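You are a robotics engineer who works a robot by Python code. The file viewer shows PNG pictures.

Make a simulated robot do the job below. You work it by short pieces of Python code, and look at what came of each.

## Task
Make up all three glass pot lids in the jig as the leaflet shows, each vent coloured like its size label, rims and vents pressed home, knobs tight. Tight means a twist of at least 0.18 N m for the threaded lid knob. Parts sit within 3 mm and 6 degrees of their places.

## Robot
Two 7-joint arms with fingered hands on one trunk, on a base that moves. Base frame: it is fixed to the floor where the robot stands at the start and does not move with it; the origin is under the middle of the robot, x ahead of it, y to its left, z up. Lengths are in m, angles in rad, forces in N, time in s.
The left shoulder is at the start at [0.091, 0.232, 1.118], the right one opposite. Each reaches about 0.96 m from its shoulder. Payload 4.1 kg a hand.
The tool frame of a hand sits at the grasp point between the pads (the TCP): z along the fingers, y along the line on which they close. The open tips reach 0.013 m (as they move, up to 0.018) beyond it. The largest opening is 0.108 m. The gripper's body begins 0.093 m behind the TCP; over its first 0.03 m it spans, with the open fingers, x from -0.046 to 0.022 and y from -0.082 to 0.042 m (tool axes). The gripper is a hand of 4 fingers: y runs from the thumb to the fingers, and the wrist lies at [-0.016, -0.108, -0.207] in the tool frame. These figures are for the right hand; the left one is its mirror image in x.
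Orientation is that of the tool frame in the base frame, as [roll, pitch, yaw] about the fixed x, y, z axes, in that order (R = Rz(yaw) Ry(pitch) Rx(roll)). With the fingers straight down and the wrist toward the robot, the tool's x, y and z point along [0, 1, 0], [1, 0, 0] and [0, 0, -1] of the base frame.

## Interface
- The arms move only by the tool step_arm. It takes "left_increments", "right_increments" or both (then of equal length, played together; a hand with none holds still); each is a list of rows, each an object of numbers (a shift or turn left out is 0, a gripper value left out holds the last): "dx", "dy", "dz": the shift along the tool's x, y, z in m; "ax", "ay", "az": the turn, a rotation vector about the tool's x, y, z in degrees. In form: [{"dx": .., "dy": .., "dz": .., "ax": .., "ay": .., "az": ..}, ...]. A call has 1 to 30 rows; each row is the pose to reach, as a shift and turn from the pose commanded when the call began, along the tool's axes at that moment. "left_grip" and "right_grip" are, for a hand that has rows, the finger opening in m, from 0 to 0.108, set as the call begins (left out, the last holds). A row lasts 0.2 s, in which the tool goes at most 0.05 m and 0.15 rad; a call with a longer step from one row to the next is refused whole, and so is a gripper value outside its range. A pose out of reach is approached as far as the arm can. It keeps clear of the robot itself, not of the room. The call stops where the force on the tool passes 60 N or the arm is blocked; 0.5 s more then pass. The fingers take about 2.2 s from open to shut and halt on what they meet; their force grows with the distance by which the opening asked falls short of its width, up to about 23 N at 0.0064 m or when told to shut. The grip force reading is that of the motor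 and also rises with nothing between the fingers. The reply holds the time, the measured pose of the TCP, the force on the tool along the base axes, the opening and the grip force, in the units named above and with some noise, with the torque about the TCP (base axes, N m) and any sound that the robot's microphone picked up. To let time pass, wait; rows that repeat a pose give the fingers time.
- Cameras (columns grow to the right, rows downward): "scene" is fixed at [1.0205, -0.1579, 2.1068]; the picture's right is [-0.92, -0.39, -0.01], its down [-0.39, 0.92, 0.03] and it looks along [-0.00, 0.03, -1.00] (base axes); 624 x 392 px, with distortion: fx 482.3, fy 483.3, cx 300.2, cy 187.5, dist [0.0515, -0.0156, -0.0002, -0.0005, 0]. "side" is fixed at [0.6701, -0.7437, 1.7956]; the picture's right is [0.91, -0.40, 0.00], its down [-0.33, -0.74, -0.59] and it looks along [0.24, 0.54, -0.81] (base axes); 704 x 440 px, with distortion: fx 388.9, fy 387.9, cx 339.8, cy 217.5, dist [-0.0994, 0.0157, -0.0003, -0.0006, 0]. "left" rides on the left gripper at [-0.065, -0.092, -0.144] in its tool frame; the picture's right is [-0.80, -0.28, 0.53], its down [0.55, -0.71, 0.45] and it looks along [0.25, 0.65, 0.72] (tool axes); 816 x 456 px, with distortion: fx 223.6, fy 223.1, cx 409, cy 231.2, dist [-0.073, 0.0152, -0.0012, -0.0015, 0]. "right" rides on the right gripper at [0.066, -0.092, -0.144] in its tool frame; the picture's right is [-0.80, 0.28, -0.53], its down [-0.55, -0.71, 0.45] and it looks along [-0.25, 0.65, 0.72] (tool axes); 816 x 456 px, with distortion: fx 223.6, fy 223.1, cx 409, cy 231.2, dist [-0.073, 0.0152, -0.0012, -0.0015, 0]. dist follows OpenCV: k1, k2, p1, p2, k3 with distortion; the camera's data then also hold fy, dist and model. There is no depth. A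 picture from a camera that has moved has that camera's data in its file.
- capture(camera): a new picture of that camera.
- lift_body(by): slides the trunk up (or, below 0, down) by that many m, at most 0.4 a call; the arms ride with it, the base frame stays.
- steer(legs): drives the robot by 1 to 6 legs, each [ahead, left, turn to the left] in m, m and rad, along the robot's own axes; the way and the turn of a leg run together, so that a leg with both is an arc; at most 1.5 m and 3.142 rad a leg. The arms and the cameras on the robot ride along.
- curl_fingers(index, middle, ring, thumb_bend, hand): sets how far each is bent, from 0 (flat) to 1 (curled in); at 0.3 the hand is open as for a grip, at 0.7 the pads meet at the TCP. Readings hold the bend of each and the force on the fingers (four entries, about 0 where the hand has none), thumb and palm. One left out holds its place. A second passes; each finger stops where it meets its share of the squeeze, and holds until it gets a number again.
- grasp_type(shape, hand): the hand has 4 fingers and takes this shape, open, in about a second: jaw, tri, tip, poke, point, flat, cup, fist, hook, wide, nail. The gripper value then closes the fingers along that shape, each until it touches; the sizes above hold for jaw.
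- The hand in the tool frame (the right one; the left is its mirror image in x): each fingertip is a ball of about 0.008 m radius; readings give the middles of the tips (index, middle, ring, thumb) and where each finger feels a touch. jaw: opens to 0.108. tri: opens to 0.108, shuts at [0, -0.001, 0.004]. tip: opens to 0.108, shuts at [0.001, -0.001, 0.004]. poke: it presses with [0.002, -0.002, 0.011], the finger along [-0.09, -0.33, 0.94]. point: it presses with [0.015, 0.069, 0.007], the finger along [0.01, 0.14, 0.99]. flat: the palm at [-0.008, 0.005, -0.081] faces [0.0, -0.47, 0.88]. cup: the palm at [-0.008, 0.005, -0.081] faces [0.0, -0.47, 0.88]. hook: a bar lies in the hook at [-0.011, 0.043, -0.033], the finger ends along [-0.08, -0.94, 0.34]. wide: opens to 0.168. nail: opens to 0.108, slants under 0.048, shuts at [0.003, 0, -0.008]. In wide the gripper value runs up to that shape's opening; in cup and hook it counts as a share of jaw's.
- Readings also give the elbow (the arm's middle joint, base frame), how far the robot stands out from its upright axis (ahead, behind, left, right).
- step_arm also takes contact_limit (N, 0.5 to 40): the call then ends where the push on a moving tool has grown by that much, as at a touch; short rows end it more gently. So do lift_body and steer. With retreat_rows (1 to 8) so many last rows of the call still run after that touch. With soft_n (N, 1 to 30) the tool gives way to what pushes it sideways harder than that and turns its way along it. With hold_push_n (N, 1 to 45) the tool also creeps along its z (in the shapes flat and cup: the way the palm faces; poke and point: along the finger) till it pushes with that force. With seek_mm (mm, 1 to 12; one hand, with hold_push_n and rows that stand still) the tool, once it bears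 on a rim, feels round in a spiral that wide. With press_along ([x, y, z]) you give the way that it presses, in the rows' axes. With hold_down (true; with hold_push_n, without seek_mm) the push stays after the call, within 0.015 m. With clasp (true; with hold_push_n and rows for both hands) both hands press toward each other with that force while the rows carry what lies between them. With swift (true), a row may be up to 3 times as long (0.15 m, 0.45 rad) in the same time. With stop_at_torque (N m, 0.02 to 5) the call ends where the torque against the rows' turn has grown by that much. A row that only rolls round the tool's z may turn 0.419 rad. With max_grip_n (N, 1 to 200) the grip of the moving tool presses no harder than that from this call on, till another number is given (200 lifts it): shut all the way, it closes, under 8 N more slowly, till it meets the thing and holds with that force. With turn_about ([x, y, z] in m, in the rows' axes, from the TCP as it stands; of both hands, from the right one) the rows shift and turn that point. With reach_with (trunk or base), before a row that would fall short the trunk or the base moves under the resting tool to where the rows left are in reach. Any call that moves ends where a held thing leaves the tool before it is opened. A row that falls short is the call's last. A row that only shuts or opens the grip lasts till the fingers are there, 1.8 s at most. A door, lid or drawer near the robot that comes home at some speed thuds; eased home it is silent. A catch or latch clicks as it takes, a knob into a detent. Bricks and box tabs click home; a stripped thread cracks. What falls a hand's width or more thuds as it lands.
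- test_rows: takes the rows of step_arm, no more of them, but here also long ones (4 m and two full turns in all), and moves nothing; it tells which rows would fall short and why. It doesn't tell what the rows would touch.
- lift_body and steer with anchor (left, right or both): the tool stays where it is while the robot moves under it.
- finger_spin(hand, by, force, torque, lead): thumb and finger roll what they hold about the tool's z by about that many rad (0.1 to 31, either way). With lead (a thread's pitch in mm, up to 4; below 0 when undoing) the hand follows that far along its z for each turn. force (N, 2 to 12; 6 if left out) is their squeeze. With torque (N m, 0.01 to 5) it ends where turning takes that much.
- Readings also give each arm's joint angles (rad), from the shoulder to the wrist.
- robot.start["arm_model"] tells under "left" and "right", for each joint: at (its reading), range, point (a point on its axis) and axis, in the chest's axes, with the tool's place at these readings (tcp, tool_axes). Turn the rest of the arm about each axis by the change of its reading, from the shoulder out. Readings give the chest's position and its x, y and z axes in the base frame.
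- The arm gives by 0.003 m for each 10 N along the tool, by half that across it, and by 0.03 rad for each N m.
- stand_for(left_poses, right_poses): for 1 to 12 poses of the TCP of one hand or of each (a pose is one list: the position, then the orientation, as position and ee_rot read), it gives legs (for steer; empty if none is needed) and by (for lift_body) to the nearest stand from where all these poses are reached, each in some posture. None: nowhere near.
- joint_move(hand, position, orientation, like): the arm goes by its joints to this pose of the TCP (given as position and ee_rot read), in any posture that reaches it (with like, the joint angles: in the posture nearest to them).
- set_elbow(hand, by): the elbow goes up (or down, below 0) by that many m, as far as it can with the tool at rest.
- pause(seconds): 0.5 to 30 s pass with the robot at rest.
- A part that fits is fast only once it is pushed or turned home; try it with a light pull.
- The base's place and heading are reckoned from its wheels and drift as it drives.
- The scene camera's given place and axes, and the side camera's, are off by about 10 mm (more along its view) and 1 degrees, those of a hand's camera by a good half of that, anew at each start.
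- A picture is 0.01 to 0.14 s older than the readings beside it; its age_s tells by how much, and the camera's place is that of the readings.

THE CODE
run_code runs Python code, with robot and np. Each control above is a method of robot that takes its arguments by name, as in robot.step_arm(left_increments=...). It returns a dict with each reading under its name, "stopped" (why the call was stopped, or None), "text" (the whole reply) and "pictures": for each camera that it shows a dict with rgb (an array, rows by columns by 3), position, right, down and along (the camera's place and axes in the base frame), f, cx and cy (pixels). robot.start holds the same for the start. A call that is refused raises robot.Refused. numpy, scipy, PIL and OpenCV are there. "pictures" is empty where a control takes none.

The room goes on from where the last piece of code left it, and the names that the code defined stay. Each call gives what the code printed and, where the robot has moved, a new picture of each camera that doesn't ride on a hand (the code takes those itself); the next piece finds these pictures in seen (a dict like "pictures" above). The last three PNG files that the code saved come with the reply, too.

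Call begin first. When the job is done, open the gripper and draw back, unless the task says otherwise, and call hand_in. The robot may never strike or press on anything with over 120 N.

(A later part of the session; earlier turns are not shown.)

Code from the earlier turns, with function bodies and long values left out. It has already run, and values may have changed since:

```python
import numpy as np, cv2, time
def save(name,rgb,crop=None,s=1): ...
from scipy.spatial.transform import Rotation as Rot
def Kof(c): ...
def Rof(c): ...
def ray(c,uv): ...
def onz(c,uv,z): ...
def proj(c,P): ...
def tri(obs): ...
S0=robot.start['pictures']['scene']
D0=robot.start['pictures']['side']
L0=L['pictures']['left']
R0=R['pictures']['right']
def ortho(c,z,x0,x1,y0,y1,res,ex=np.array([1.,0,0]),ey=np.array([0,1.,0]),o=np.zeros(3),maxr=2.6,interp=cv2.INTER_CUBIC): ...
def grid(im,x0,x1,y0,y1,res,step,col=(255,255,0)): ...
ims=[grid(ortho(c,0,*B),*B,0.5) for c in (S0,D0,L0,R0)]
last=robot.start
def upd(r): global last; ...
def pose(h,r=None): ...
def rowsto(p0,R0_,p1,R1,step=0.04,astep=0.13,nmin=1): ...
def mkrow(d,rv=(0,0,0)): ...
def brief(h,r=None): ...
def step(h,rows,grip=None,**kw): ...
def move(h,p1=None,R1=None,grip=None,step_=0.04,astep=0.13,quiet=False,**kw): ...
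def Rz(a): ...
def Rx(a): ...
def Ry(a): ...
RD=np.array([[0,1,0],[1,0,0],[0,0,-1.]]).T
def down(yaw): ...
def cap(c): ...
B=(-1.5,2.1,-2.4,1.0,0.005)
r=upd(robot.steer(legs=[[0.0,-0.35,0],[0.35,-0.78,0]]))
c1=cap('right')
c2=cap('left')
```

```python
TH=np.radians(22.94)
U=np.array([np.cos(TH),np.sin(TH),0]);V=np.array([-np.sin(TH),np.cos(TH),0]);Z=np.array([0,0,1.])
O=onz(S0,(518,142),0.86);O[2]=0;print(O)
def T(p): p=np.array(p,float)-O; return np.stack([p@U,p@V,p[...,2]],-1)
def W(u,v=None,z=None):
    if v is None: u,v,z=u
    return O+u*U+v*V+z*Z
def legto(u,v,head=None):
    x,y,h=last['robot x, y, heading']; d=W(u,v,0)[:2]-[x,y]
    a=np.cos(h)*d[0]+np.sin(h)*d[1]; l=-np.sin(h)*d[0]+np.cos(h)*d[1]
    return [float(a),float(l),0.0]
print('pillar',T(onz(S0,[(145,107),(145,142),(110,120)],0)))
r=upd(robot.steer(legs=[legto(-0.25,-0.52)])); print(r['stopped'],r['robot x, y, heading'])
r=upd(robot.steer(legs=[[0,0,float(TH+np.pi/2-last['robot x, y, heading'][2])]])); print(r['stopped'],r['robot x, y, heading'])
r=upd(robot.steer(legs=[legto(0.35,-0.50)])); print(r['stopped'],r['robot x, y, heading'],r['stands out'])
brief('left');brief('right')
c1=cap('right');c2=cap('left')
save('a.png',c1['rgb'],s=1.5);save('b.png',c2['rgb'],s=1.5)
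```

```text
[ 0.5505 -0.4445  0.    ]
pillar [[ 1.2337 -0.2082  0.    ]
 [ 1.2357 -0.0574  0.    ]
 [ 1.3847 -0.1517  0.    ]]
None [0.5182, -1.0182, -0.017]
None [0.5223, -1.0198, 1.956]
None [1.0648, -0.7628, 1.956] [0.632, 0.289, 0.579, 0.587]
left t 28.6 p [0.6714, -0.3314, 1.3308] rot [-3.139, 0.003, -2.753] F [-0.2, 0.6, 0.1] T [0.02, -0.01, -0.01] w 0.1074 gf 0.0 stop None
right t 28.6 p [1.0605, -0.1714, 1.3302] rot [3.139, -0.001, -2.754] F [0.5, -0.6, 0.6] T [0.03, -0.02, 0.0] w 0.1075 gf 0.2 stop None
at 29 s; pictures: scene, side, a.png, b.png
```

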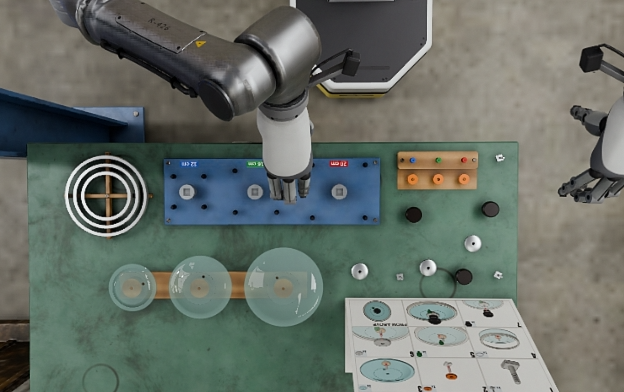

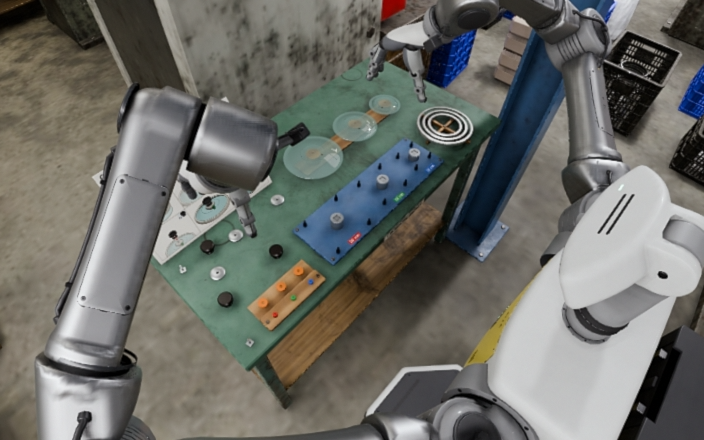

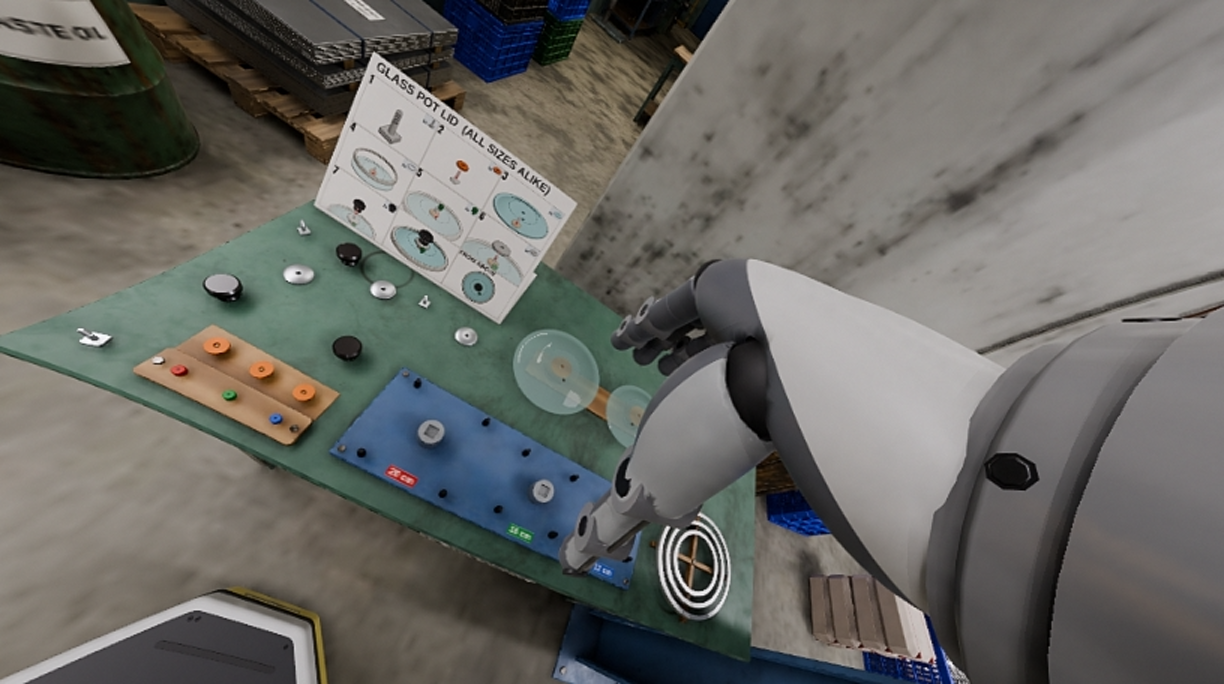

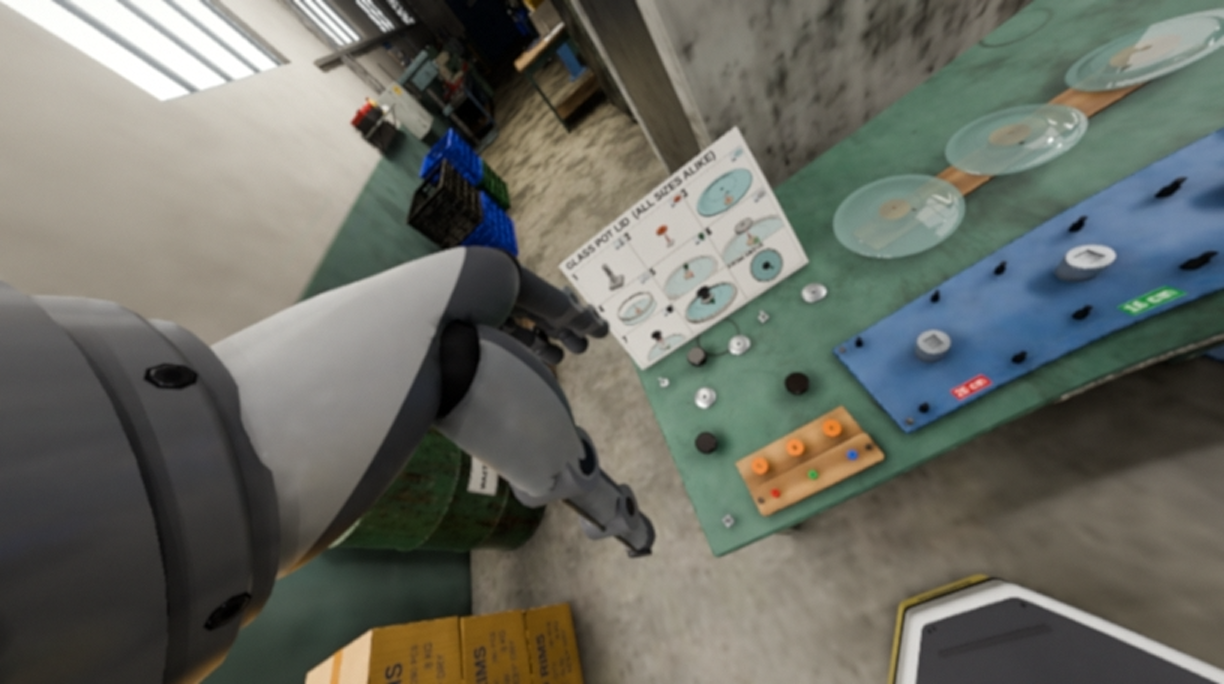

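```python
r=upd(robot.steer(legs=[legto(0.42,-0.39)])); print(r['stopped'],r['robot x, y, heading'],r['stands out'])
RT=np.stack([U,V,Z],1)  # bench->base
def pose(h,r=None):
    r=r or last
    return RT.T@(np.array(r[h+'_position'],float)-O),RT.T@Rot.from_euler('xyz',r[h+'_ee_rot']).as_matrix()
def camT(c):
    c=dict(c); c['position']=RT.T@(np.array(c['position'])-O)
    for k in('right','down','along'): c[k]=RT.T@np.array(c[k])
    return c
def cap(c):
    r=robot.capture(camera=c); return camT(r['pictures'][c])
def FT(h,r=None):
    r=r or last
    return RT.T@np.array(r[h+'_ft_force']),RT.T@np.array(r[h+'_wrist_torque'])
def down(yaw=0): return Rz(90+yaw)@RD   # yaw 0: tool y along +v
def ori(Rm):
    return np.round(Rot.from_matrix(Rm@down(0).T).as_euler('xyz',degrees=True),2)
def brief(h,r=None):
    r=r or last; p,Rm=pose(h,r); F,Tq=FT(h,r)
    print(h,'t',r['time_s'],'p',p,'ori',ori(Rm),'F',np.round(F,1),'T',np.round(Tq,2),'w',r[h+'_gripper_width'],'gf',r[h+'_gripper_force'],'stop',r['stopped'])
def basepose(p,Rm): return [float(x) for x in RT@np.array(p)+O],[float(x) for x in Rot.from_matrix(RT@Rm).as_euler('xyz')]
def jmove(h,p,Rm,like=None):
    a,b=basepose(p,Rm); kw={} if like is None else dict(like=list(like))
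    r=upd(robot.joint_move(hand=h,position=a,orientation=b,**kw)); brief(h); return r
def test(h,p1,R1):
    p0,Rr=pose(h); rows=rowsto(p0,Rr,p1,R1,0.08,0.3)
    return robot.test_rows(**{h+'_increments':rows})['text']
S0t=camT(S0);D0t=camT(D0)
brief('left');brief('right')
r=upd(robot.lift_body(by=-0.08))
move('left',[0.0,0.0,1.25],down(0))
print(test('right',[0.33,0.36,1.15],down(10)))
```

```text
None [1.0911, -0.64, 1.959] [0.631, 0.289, 0.578, 0.589]
left t 30.6 p [0.2251 0.158  1.3322] ori [-0.15 -0.17 -0.56] F [ 0.6 -0.2  0.6] T [0.02 0.02 0.03] w 0.1074 gf 0.0 stop None
right t 30.6 p [0.6446 0.1559 1.3314] ori [ 0.15  0.17 -0.73] F [ 0.2  0.2 -0.6] T [ 0.03 -0.03  0.  ] w 0.1075 gf 0.0 stop None
left t 34.7 p [-0.0006 -0.0007  1.251 ] ori [ 0.15 -0.29 -0.22] F [-0.6 -0.7 -0.4] T [-0.01  0.02  0.01] w 0.1075 gf 0.2 stop None
every row is in reach
right fingertips at the last pose, as now bent (base frame): [[0.674, 0.063, 1.146], [0.69, 0.074, 1.146], [0.705, 0.084, 1.15], [0.754, -0.03, 1.148]]
at 35 s; pictures: scene, side
```

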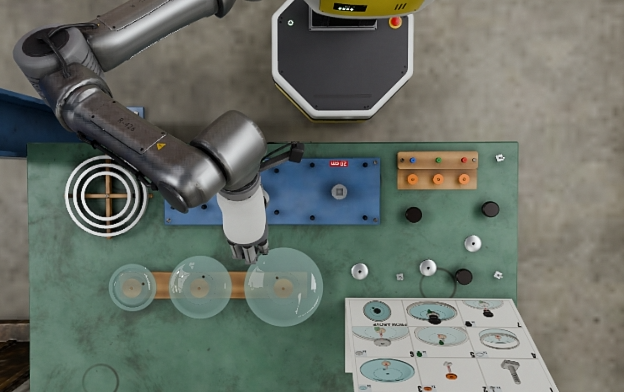

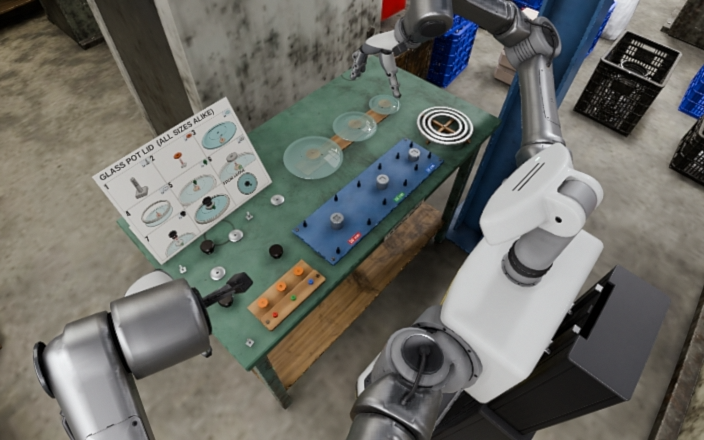

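```python
for a,b in [((345,298),(272,182)),((513,299),(162,264))]: print(tri([(S0t,a),(D0t,b)]))
move('right',[0.40,0.33,1.10],down(10))
c1=cap('right')
save('a.png',c1['rgb'],s=1.7)
```

```text
(array([0.4402, 0.3998, 0.8585]), [0.0029, 0.0029])
(array([0.0237, 0.3901, 0.8761]), [0.0097, 0.0097])
right t 37.7 p [0.4017 0.331  1.102 ] ori [-0.09 -0.23  9.87] F [ 0.4  0.9 -0.7] T [-0.03  0.01 -0.01] w 0.1075 gf 0.0 stop None
at 38 s; pictures: scene, side, a.png
```

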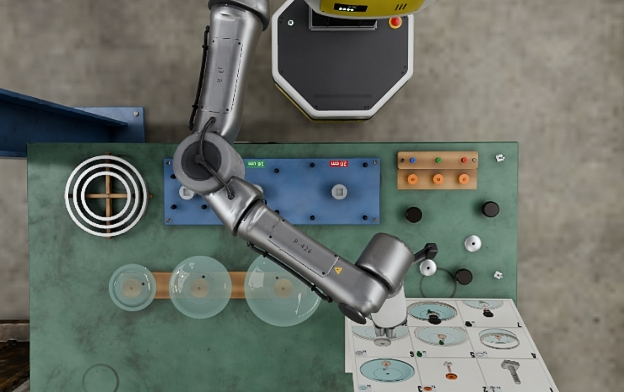

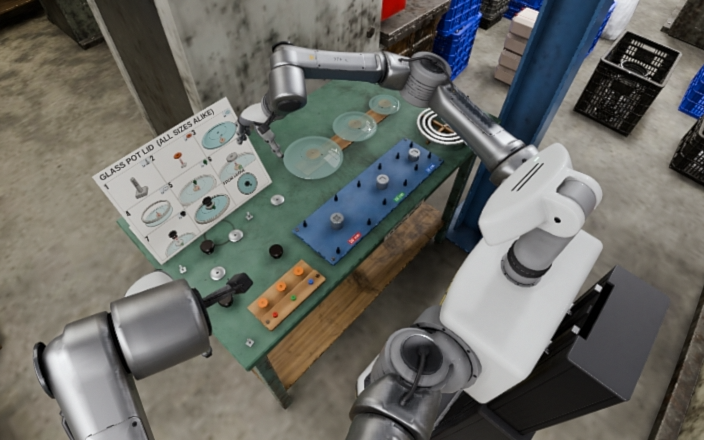

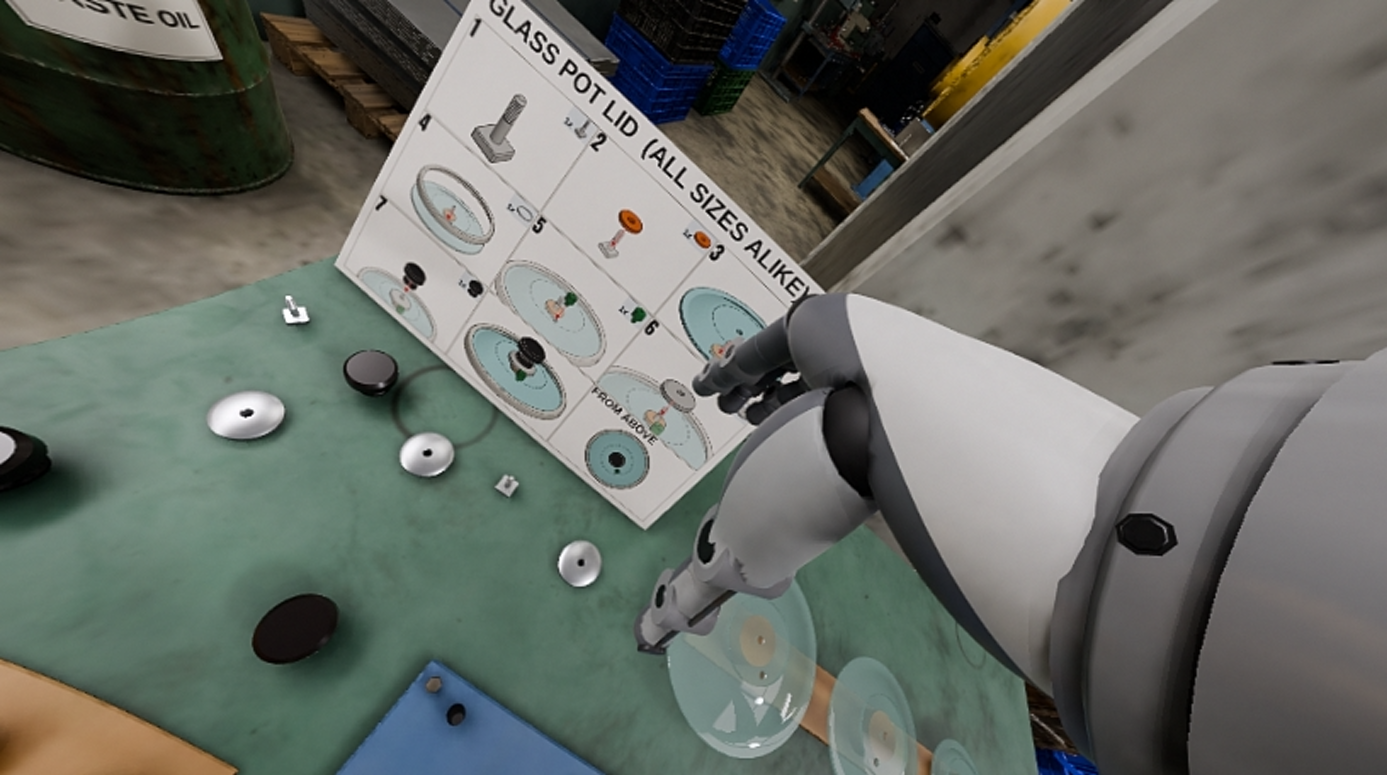

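```python
Ptl,e=tri([(c1,(490/1.7,-25/1.7)),(D0t,(92,177))]);print(Ptl,e)
Pbr,e=tri([(c1,(645/1.7,528/1.7)),(D0t,(272,182)),(S0t,(345,298))]);print(Pbr,e)
Pbl,e=tri([(c1,(335/1.7,264/1.7)),(D0t,(162,264)),(S0t,(513,299))]);print(Pbl,e)
move('right',[0.34,0.35,1.02],down(-5))
c2=cap('right')
def orthoP(c,o,ex,ey,x0,x1,y0,y1,res,maxr=2.6,interp=cv2.INTER_CUBIC):
    xs=np.arange(x0,x1,res); ys=np.arange(y1,y0,-res)
    X,Y=np.meshgrid(xs,ys)
    P=np.array(o)+X[...,None]*np.array(ex)+Y[...,None]*np.array(ey)
    Q=(P-c['position'])@Rof(c)
    zz=np.maximum(Q[...,2],1e-6); x=Q[...,0]/zz;y=Q[...,1]/zz
    k1,k2,p1,p2,k3=c['dist'];r2=x*x+y*y
    ok=(Q[...,2]>0)&(r2<maxr**2)
    r2=np.minimum(r2,50);x=np.clip(x,-8,8);y=np.clip(y,-8,8)
    f=1+k1*r2+k2*r2*r2+k3*r2**3
    xd=x*f+2*p1*x*y+p2*(r2+2*x*x); yd=y*f+p1*(r2+2*y*y)+2*p2*x*y
    Um=np.where(ok,c['f']*xd+c['cx'],-10).astype(np.float32);Vm=np.where(ok,c['fy']*yd+c['cy'],-10).astype(np.float32)
    return cv2.remap(c['rgb'],Um,Vm,interp)
ey=np.array([0,Ptl[1]-Pbl[1],Ptl[2]-Pbl[2]]);ey/=np.linalg.norm(ey)
save('a.png',c2['rgb'],s=1.7)
save('b.png',orthoP(c2,Pbl,[1,0,0],ey,-0.02,0.45,-0.02,0.32,0.00033,interp=cv2.INTER_LANCZOS4))
```

```text
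[0.0287 0.571  1.0947] [0.0028, 0.0028]
[0.4466 0.3941 0.8693] [0.0156, 0.0092, 0.0089]
[0.0237 0.4063 0.8421] [0.0147, 0.0075, 0.0211]
right t 39.3 p [0.3375 0.3496 1.0209] ori [-0.03  0.23 -4.8 ] F [ 0.7  0.3 -0.5] T [-0.01 -0.01  0.  ] w 0.1075 gf 0.0 stop None
at 39 s; pictures: scene, side, a.png, b.png
```

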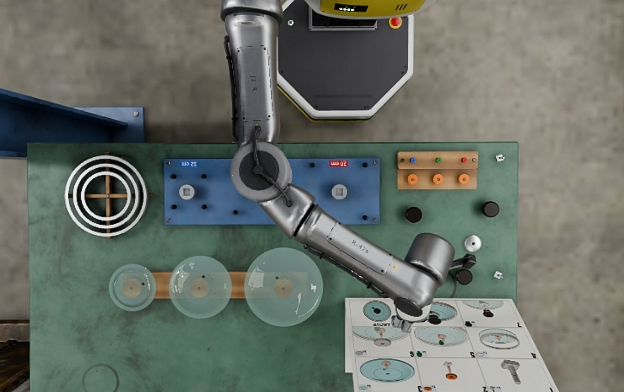

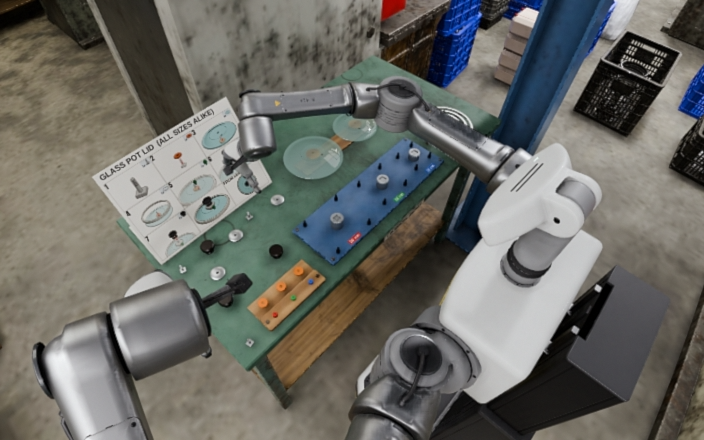

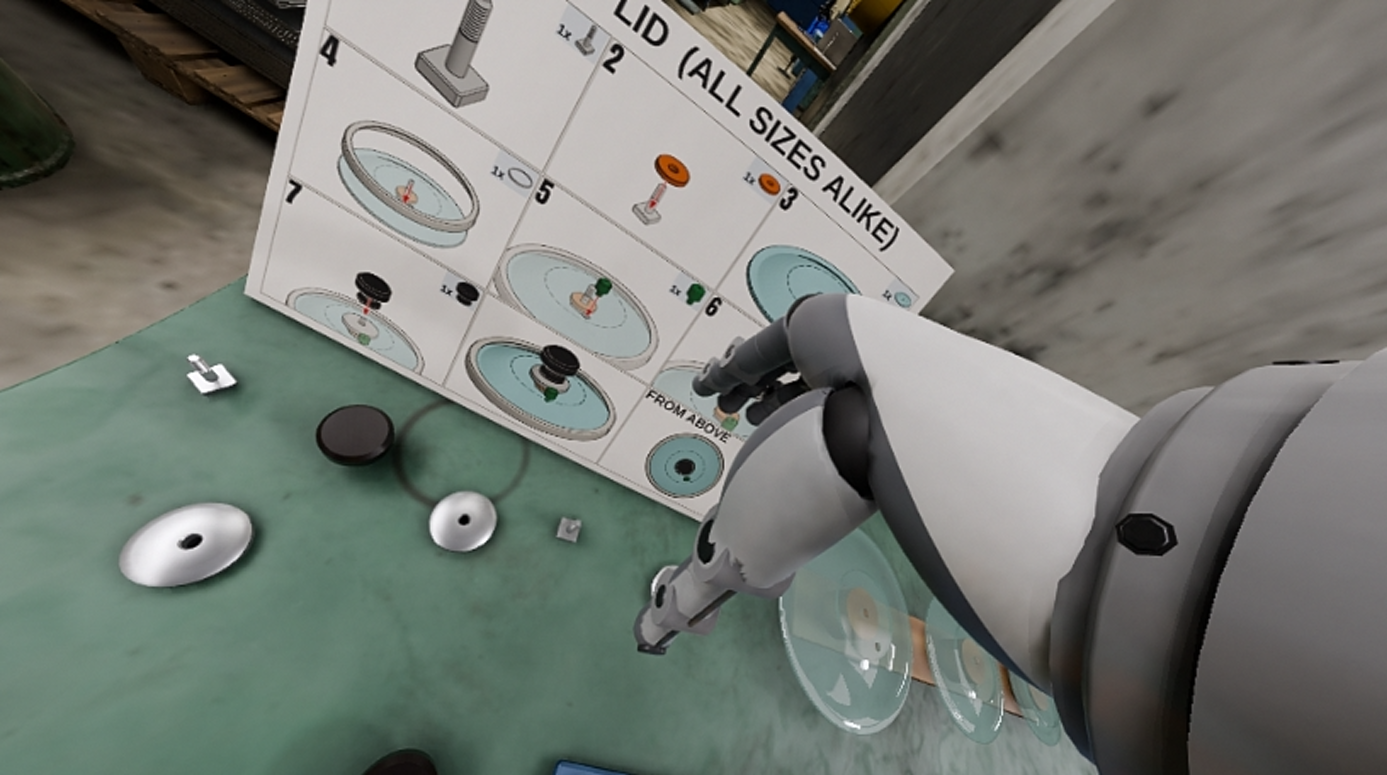

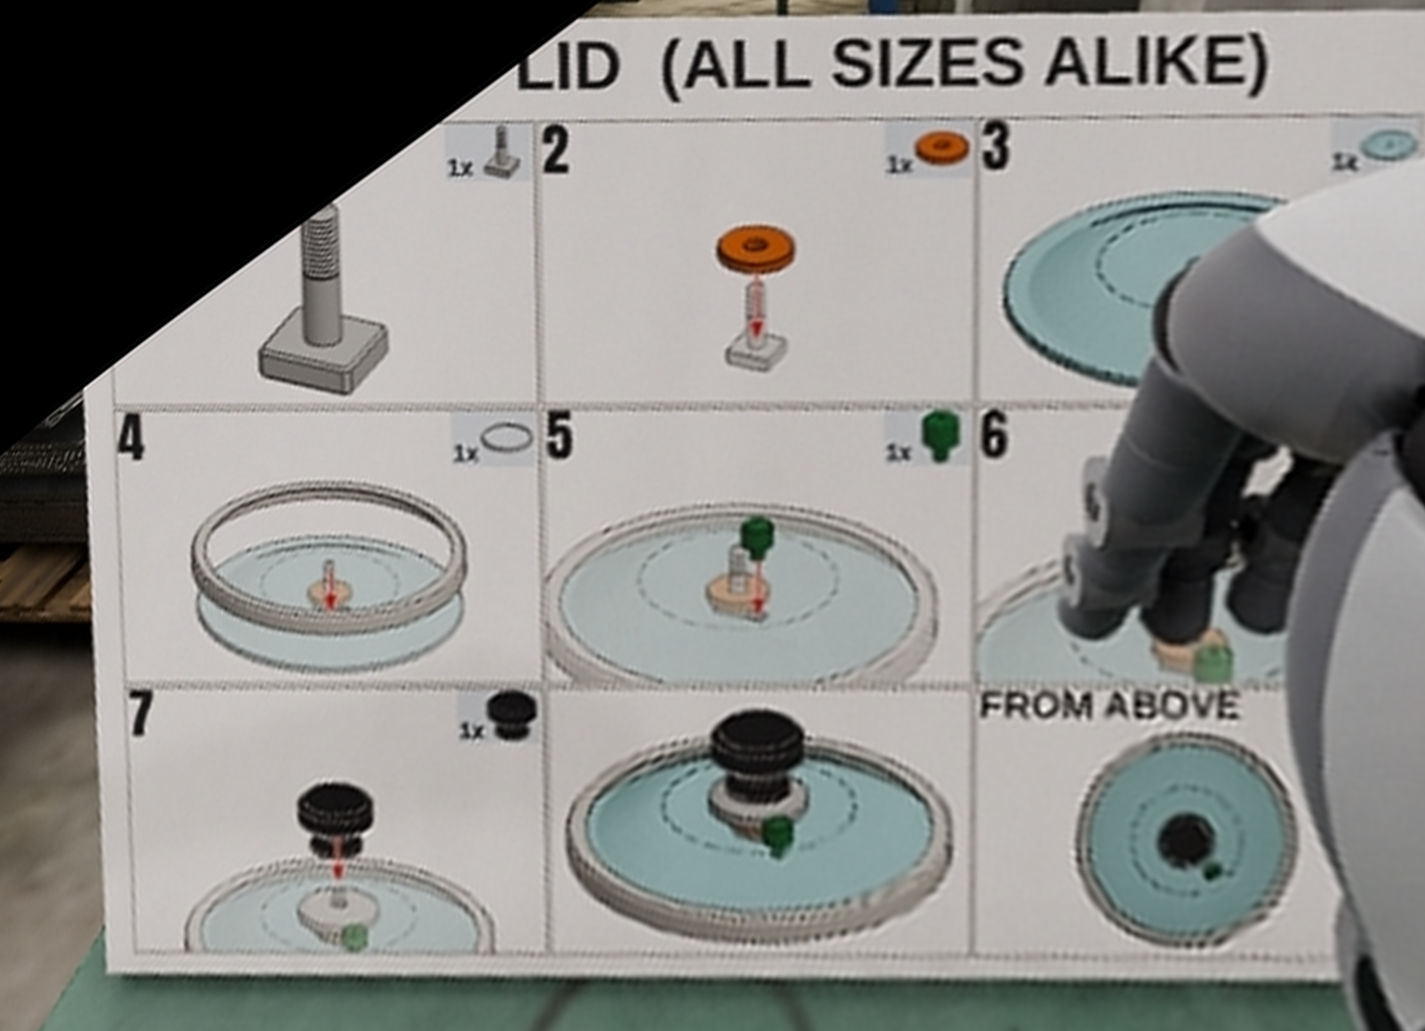

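```python
views=[]
def shot(h,tag=''):
    r=robot.capture(camera=h); c=camT(r['pictures'][h]); c['hand']=h; c['tag']=tag
    if h in('left','right'): c['tp'],c['tR']=pose(h)
    return c
move('right',[0.50,0.35,1.05],down(-5))
c3=shot('right');views.append(c3)
save('a.png',orthoP(c3,Pbl,[1,0,0],ey,0.15,0.45,-0.02,0.32,0.00036,interp=cv2.INTER_LANCZOS4))
for p,Rm in [([0.45,0.18,1.02],down(0)),([0.32,0.15,1.0],down(20)),([0.30,0.2,1.05],down(45)),([0.55,0.15,1.0],down(30)),([0.7,0.15,1.0],down(0)),([0.85,0.2,1.02],down(-25)),([0.92,0.2,1.02],down(10))]:
    move('right',p,Rm); upd(robot.pause(seconds=0.5)); views.append(shot('right'))
save('b.png',np.vstack([np.hstack([views[1]['rgb'],views[2]['rgb']]),np.hstack([views[3]['rgb'],views[4]['rgb']])]))
save('c.png',np.vstack([np.hstack([views[5]['rgb'],views[6]['rgb']]),np.hstack([views[7]['rgb'],views[0]['rgb']])]))
for c in views: print(c['tR'].T@(c['position']-c['tp']),Rot.from_matrix(c['tR'].T@Rof(c)).as_euler('xyz',degrees=True))
print(last['right_elbow'],last['stands out'])
```

```text
right t 40.9 p [0.5009 0.3503 1.0472] ori [-0.03  0.23 -4.74] F [ 0.2  0.4 -0.3] T [ 0.03  0.01 -0.03] w 0.1075 gf 0.1 stop None
right t 42.4 p [0.4477 0.1765 1.0212] ori [ 0.49 -0.29 -0.45] F [ 0.2 -0.3 -0.4] T [-0.01 -0.04  0.  ] w 0.1075 gf 0.0 stop None
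right t 44.3 p [0.3204 0.1544 0.9934] ori [-0.26  0.23 19.84] F [ 0.  -0.2 -0.7] T [ 0.01  0.01 -0.01] w 0.1075 gf 0.1 stop None
right t 46.8 p [0.3013 0.198  1.0532] ori [-0.09  0.06 45.16] F [-1.  -0.1 -0.9] T [ 0.    0.01 -0.01] w 0.1075 gf 0.1 stop None
right t 49.2 p [0.5495 0.1531 1.    ] ori [ 0.44  0.06 30.21] F [ 0.4 -0.3  0.2] T [-0.01  0.02 -0.02] w 0.1075 gf 0.1 stop None
right t 51.4 p [0.7026 0.1489 1.0003] ori [-0.15 -0.11  0.01] F [-1.   0.4  0.4] T [-0.07 -0.01  0.  ] w 0.1075 gf 0.0 stop None
right t 53.7 p [0.8474 0.2004 1.0202] ori [  0.09   0.11 -25.09] F [-0.8 -0.   0. ] T [0.01 0.01 0.03] w 0.1075 gf 0.1 stop None
right t 55.7 p [0.9106 0.199  1.0218] ori [-0.03  0.23  4.08] F [-0.   1.4 -0.5] T [ 0.    0.   -0.03] w 0.1075 gf 0.1 stop None
[ 0.0671 -0.0933 -0.1446] [ 31.9995  32.4005 160.4304]
[ 0.0664 -0.0933 -0.1441] [ 31.7903  32.0557 160.3808]
[ 0.0676 -0.0922 -0.1444] [ 31.8265  32.1884 160.3463]
[ 0.068  -0.0936 -0.1447] [ 31.8161  32.2276 160.3973]
[ 0.0668 -0.0917 -0.1446] [ 31.7887  32.1572 160.3639]
[ 0.0659 -0.093  -0.1463] [ 32.112   32.142  160.5919]
[ 0.0653 -0.092  -0.1428] [ 31.8986  32.1893 160.2982]
[ 0.0666 -0.0923 -0.1442] [ 31.9523  32.2335 160.566 ]
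[1.5813, -0.2551, 1.259] [0.679, 0.289, 0.664, 0.671]
at 56 s; pictures: scene, side, a.png, b.png, c.png
```

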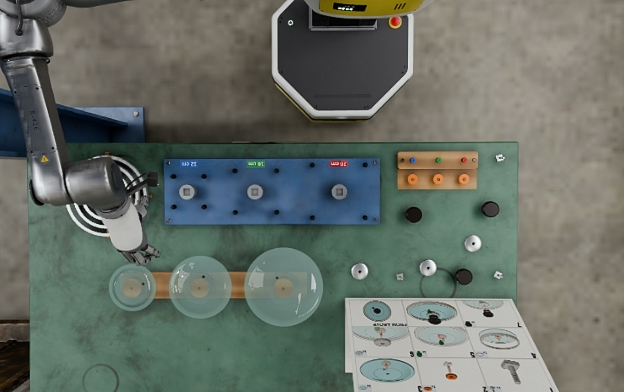

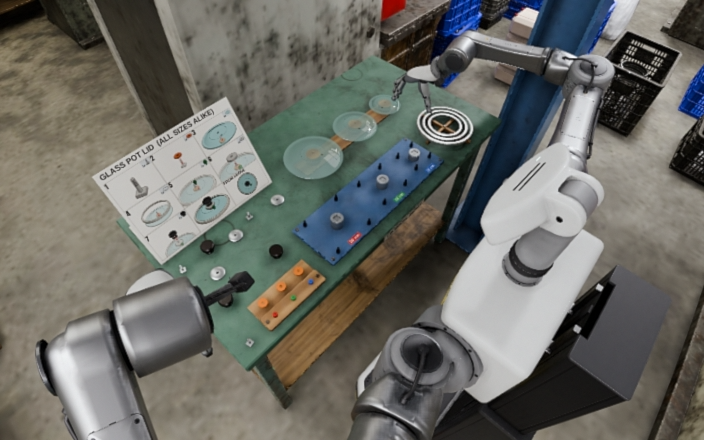

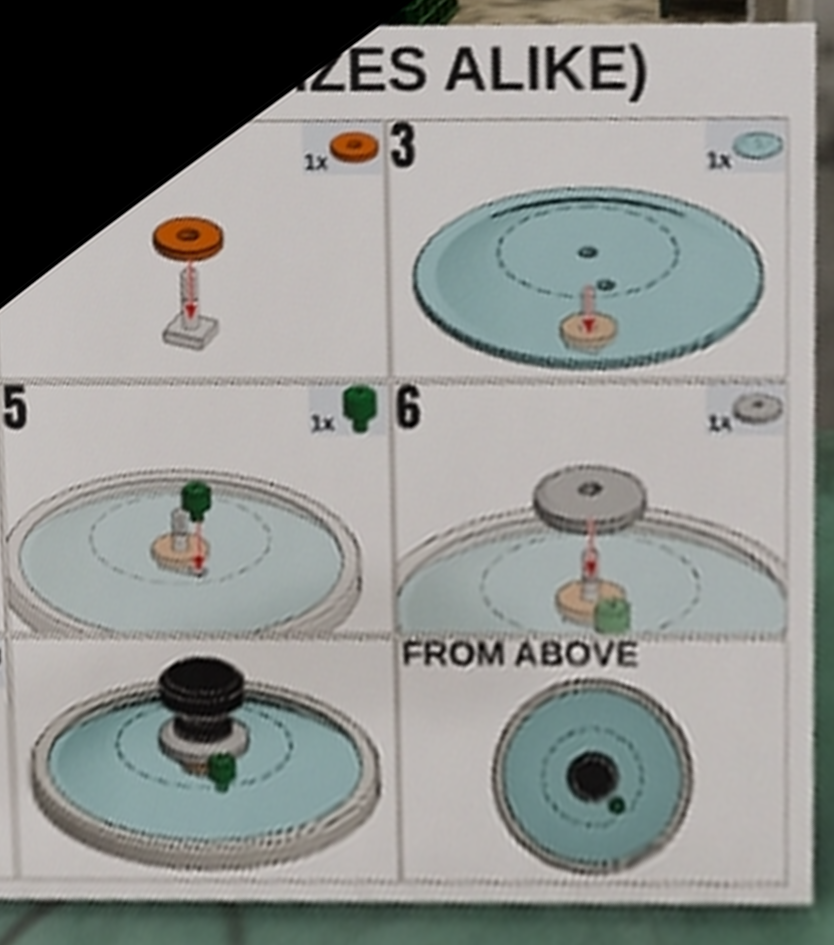

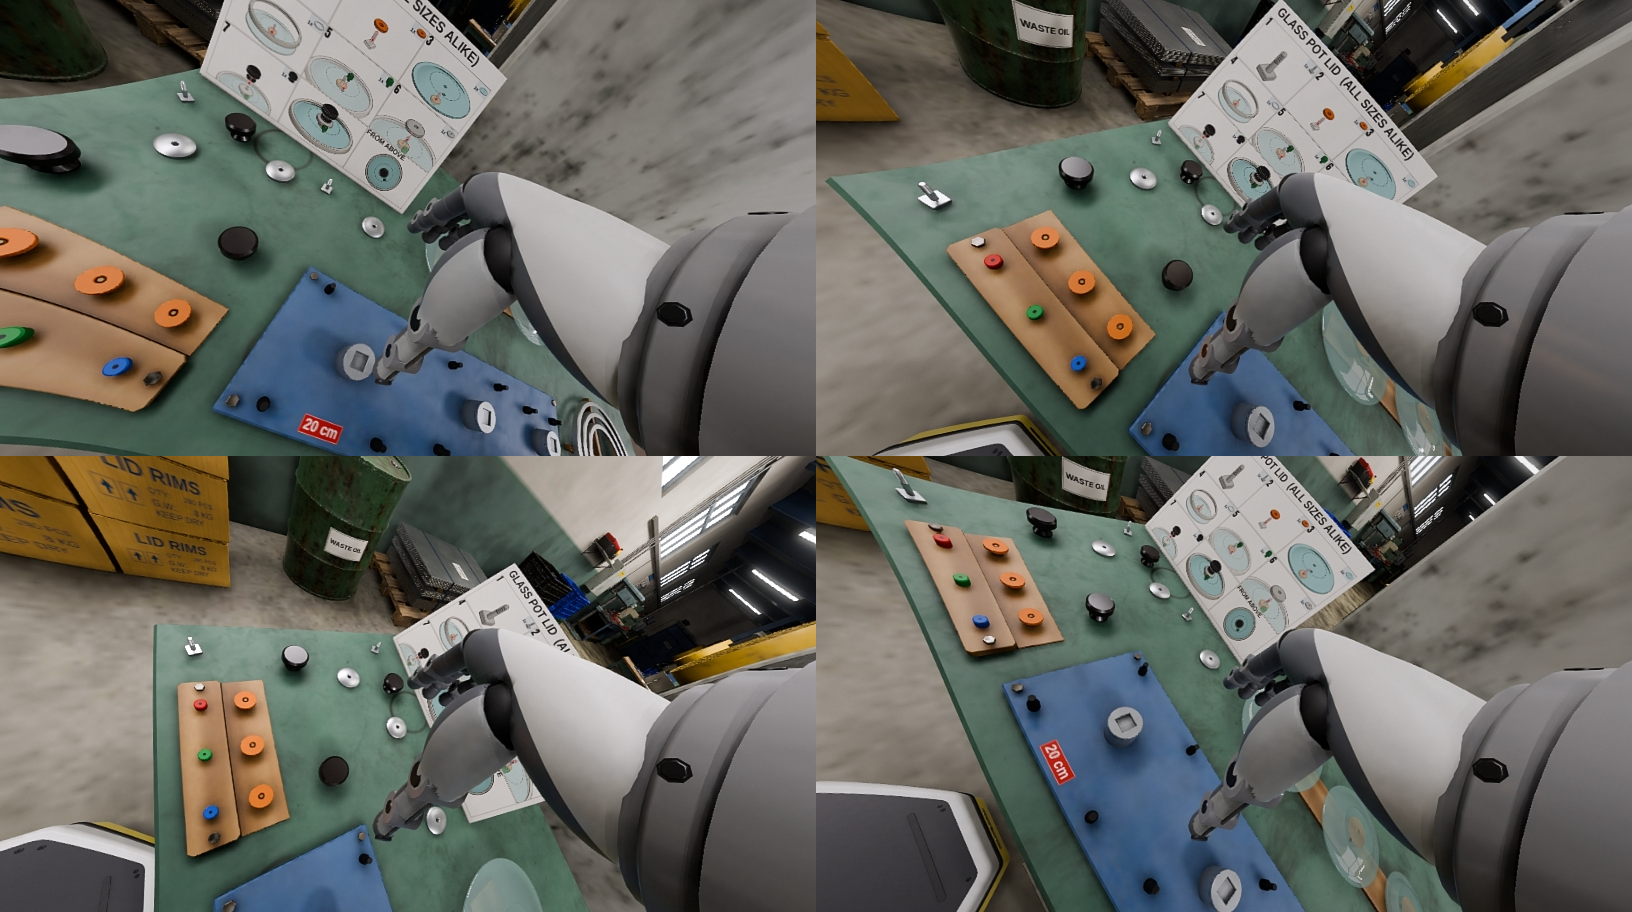

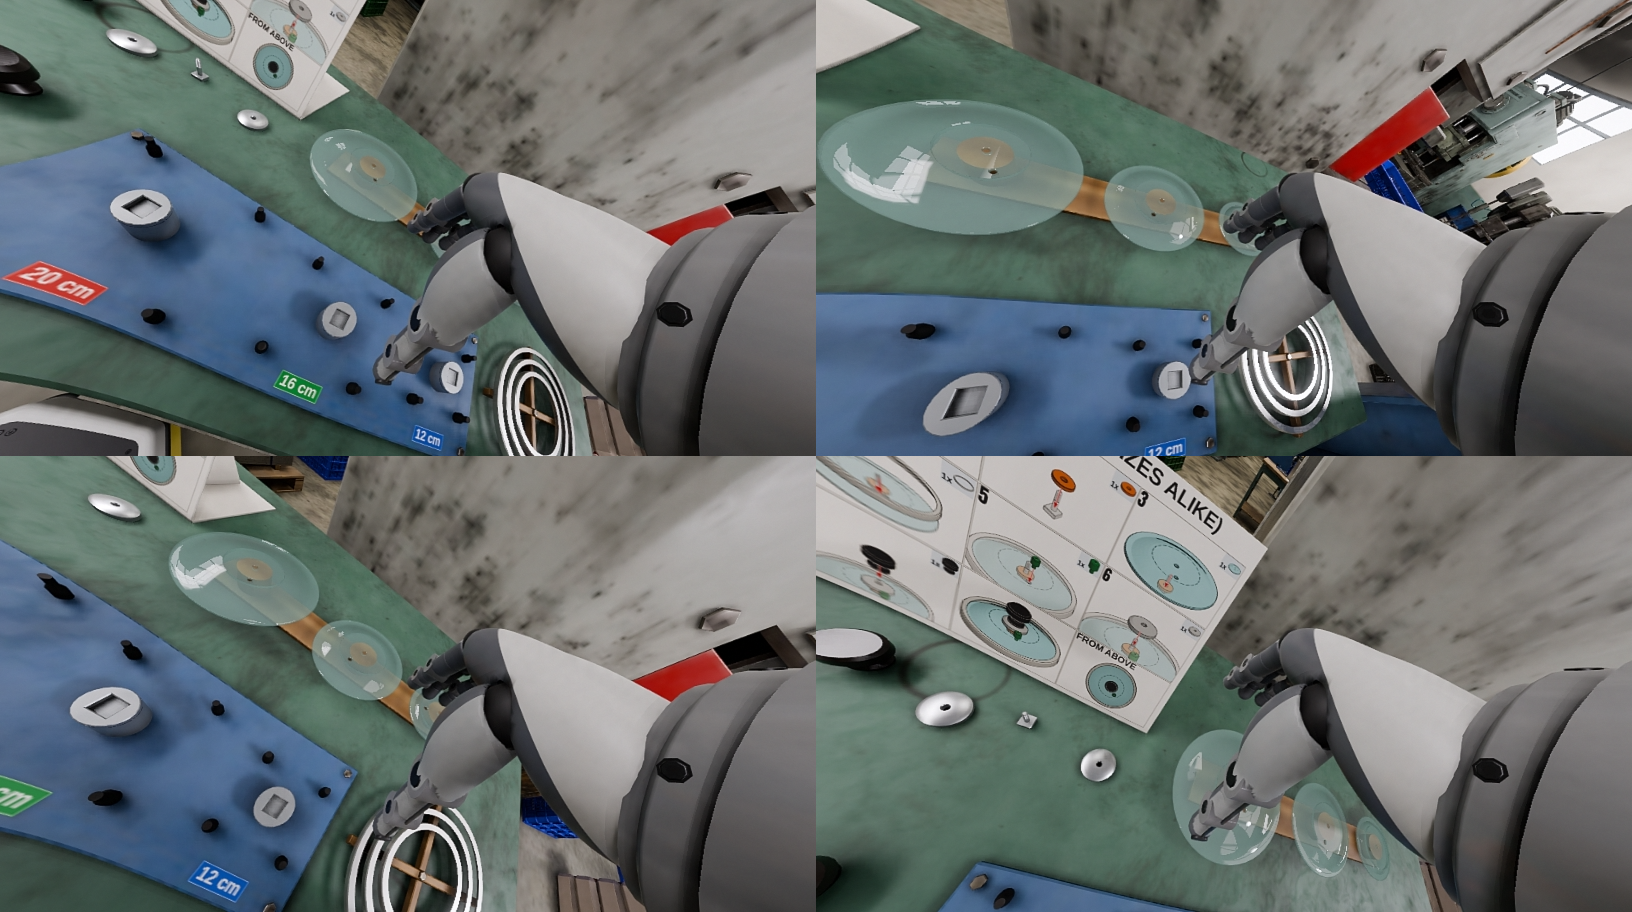

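```python
STD=set(robot.start.keys())
def extra(r):
    out=[l for l in r['text'].split('\n') if l.split(':')[0] not in STD]
    return out
def brief(h,r=None):
    r=r or last; p,Rm=pose(h,r); F,Tq=FT(h,r)
    print(h,'t',r['time_s'],'p',p,'ori',ori(Rm),'F',np.round(F,1),'T',np.round(Tq,2),'w',r[h+'_gripper_width'],'gf',r[h+'_gripper_force'],'stop',r['stopped'],*extra(r))
print(last['right_joint angles'])
for i in range(8):
    r=upd(robot.pause(seconds=0.5)); brief('right'); 
    q=robot.capture(camera='right'); c=camT(q['pictures']['right']); print('   ',c['position'],c['along'],r['chest position'],r['right_joint angles'])
print(q.keys())
print(test('right',[0.92,0.2,1.02],down(10)))
```

```text
[1.052, 1.723, -1.096, 1.642, -1.433, 0.834, -3.004]
right t 56.7 p [0.9086 0.1992 1.0214] ori [-0.03  0.23  4.08] F [0.  1.3 1.1] T [ 0.03  0.01 -0.01] w 0.1075 gf 0.1 stop None left_mean force: [0.6, -0.22, -0.31] right_mean force: [0.16, 0.2, -0.3]
    [0.8507 0.1025 1.1663] [ 0.201   0.6652 -0.7191] [1.0877, -0.6393, 1.1643] [1.052, 1.723, -1.096, 1.642, -1.433, 0.834, -3.002]
right t 57.2 p [0.9086 0.1992 1.0214] ori [-0.03  0.23  4.08] F [0.  0.1 0. ] T [ 0.   -0.02 -0.02] w 0.1075 gf 0.1 stop None left_mean force: [0.37, -0.28, -0.13] right_mean force: [-0.06, -0.09, 0.3]
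    [0.8507 0.1025 1.1663] [ 0.2011  0.6651 -0.7191] [1.0877, -0.6393, 1.1643] [1.052, 1.723, -1.096, 1.642, -1.433, 0.836, -3.002]
right t 57.7 p [0.9086 0.1992 1.0214] ori [-0.03  0.23  4.08] F [-0.2 -0.3  0.6] T [-0.01  0.01 -0.01] w 0.1075 gf 0.1 stop None left_mean force: [0.0, 0.03, -0.06] right_mean force: [-0.37, -0.12, -0.54]
    [0.8507 0.1025 1.1663] [ 0.2011  0.6651 -0.7191] [1.0877, -0.6393, 1.1643] [1.052, 1.723, -1.096, 1.642, -1.433, 0.834, -3.002]
right t 58.2 p [0.9086 0.1992 1.0214] ori [-0.03  0.23  4.08] F [-0.2  0.6  0.3] T [-0.01 -0.02  0.  ] w 0.1075 gf 0.0 stop None left_mean force: [-0.2, 0.1, 0.04] right_mean force: [-0.04, 0.41, -0.42]
    [0.8507 0.1025 1.1663] [ 0.2011  0.6651 -0.7191] [1.0877, -0.6393, 1.1643] [1.052, 1.723, -1.096, 1.642, -1.433, 0.836, -3.002]
right t 58.7 p [0.9086 0.1992 1.0214] ori [-0.03  0.23  4.08] F [-0.4 -0.  -0.3] T [-0.01 -0.01 -0.01] w 0.1075 gf 0.1 stop None left_mean force: [0.18, 0.11, 0.31] right_mean force: [-0.14, -0.07, -0.43]
    [0.8507 0.1025 1.1663] [ 0.2011  0.6651 -0.7191] [1.0877, -0.6393, 1.1643] [1.052, 1.723, -1.096, 1.642, -1.433, 0.836, -3.002]
right t 59.2 p [0.9086 0.1992 1.0214] ori [-0.03  0.23  4.08] F [ 0.4  0.  -0.1] T [ 0.03 -0.02 -0.03] w 0.1075 gf 0.1 stop None left_mean force: [-0.01, 0.05, -0.02] right_mean force: [-0.01, 0.04, 0.14]
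    [0.8507 0.1025 1.1663] [ 0.2011  0.6651 -0.7191] [1.0877, -0.6393, 1.1643] [1.052, 1.723, -1.096, 1.642, -1.433, 0.836, -3.002]
right t 59.7 p [0.9086 0.1992 1.0214] ori [-0.03  0.23  4.08] F [-0.2 -0.5  0. ] T [-0.   -0.01  0.03] w 0.1075 gf 0.2 stop None left_mean force: [0.01, 0.06, 0.05] right_mean force: [0.12, 0.18, -0.01]
    [0.8507 0.1025 1.1663] [ 0.2011  0.6651 -0.7191] [1.0877, -0.6393, 1.1643] [1.052, 1.723, -1.096, 1.642, -1.433, 0.836, -3.002]
right t 60.2 p [0.9087 0.1992 1.0214] ori [-0.03  0.23  4.08] F [ 0.4  0.1 -0.1] T [-0.   -0.01  0.02] w 0.1075 gf 0.1 stop None left_mean force: [0.46, 0.32, -0.34] right_mean force: [-0.05, -0.16, 0.04]
    [0.8507 0.1025 1.1663] [ 0.2011  0.6651 -0.7191] [1.0877, -0.6393, 1.1643] [1.052, 1.723, -1.096, 1.642, -1.433, 0.836, -3.002]
dict_keys(['stopped', 'text', 'taken', 'pictures'])
right hand would fall short: row 1 (row 1: joint 7 at its end (1 is at the shoulder); short by 0.011 m and 0.105 rad; another posture of the arm reaches the last pose; with reach_with the robot looks for a place from which the rows are in reach)
right fingertips at the last pose, as now bent (base frame): [[1.28, 0.143, 1.016], [1.295, 0.155, 1.016], [1.31, 0.164, 1.02], [1.36, 0.05, 1.018]]
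at 60 s; pictures: scene, side
```

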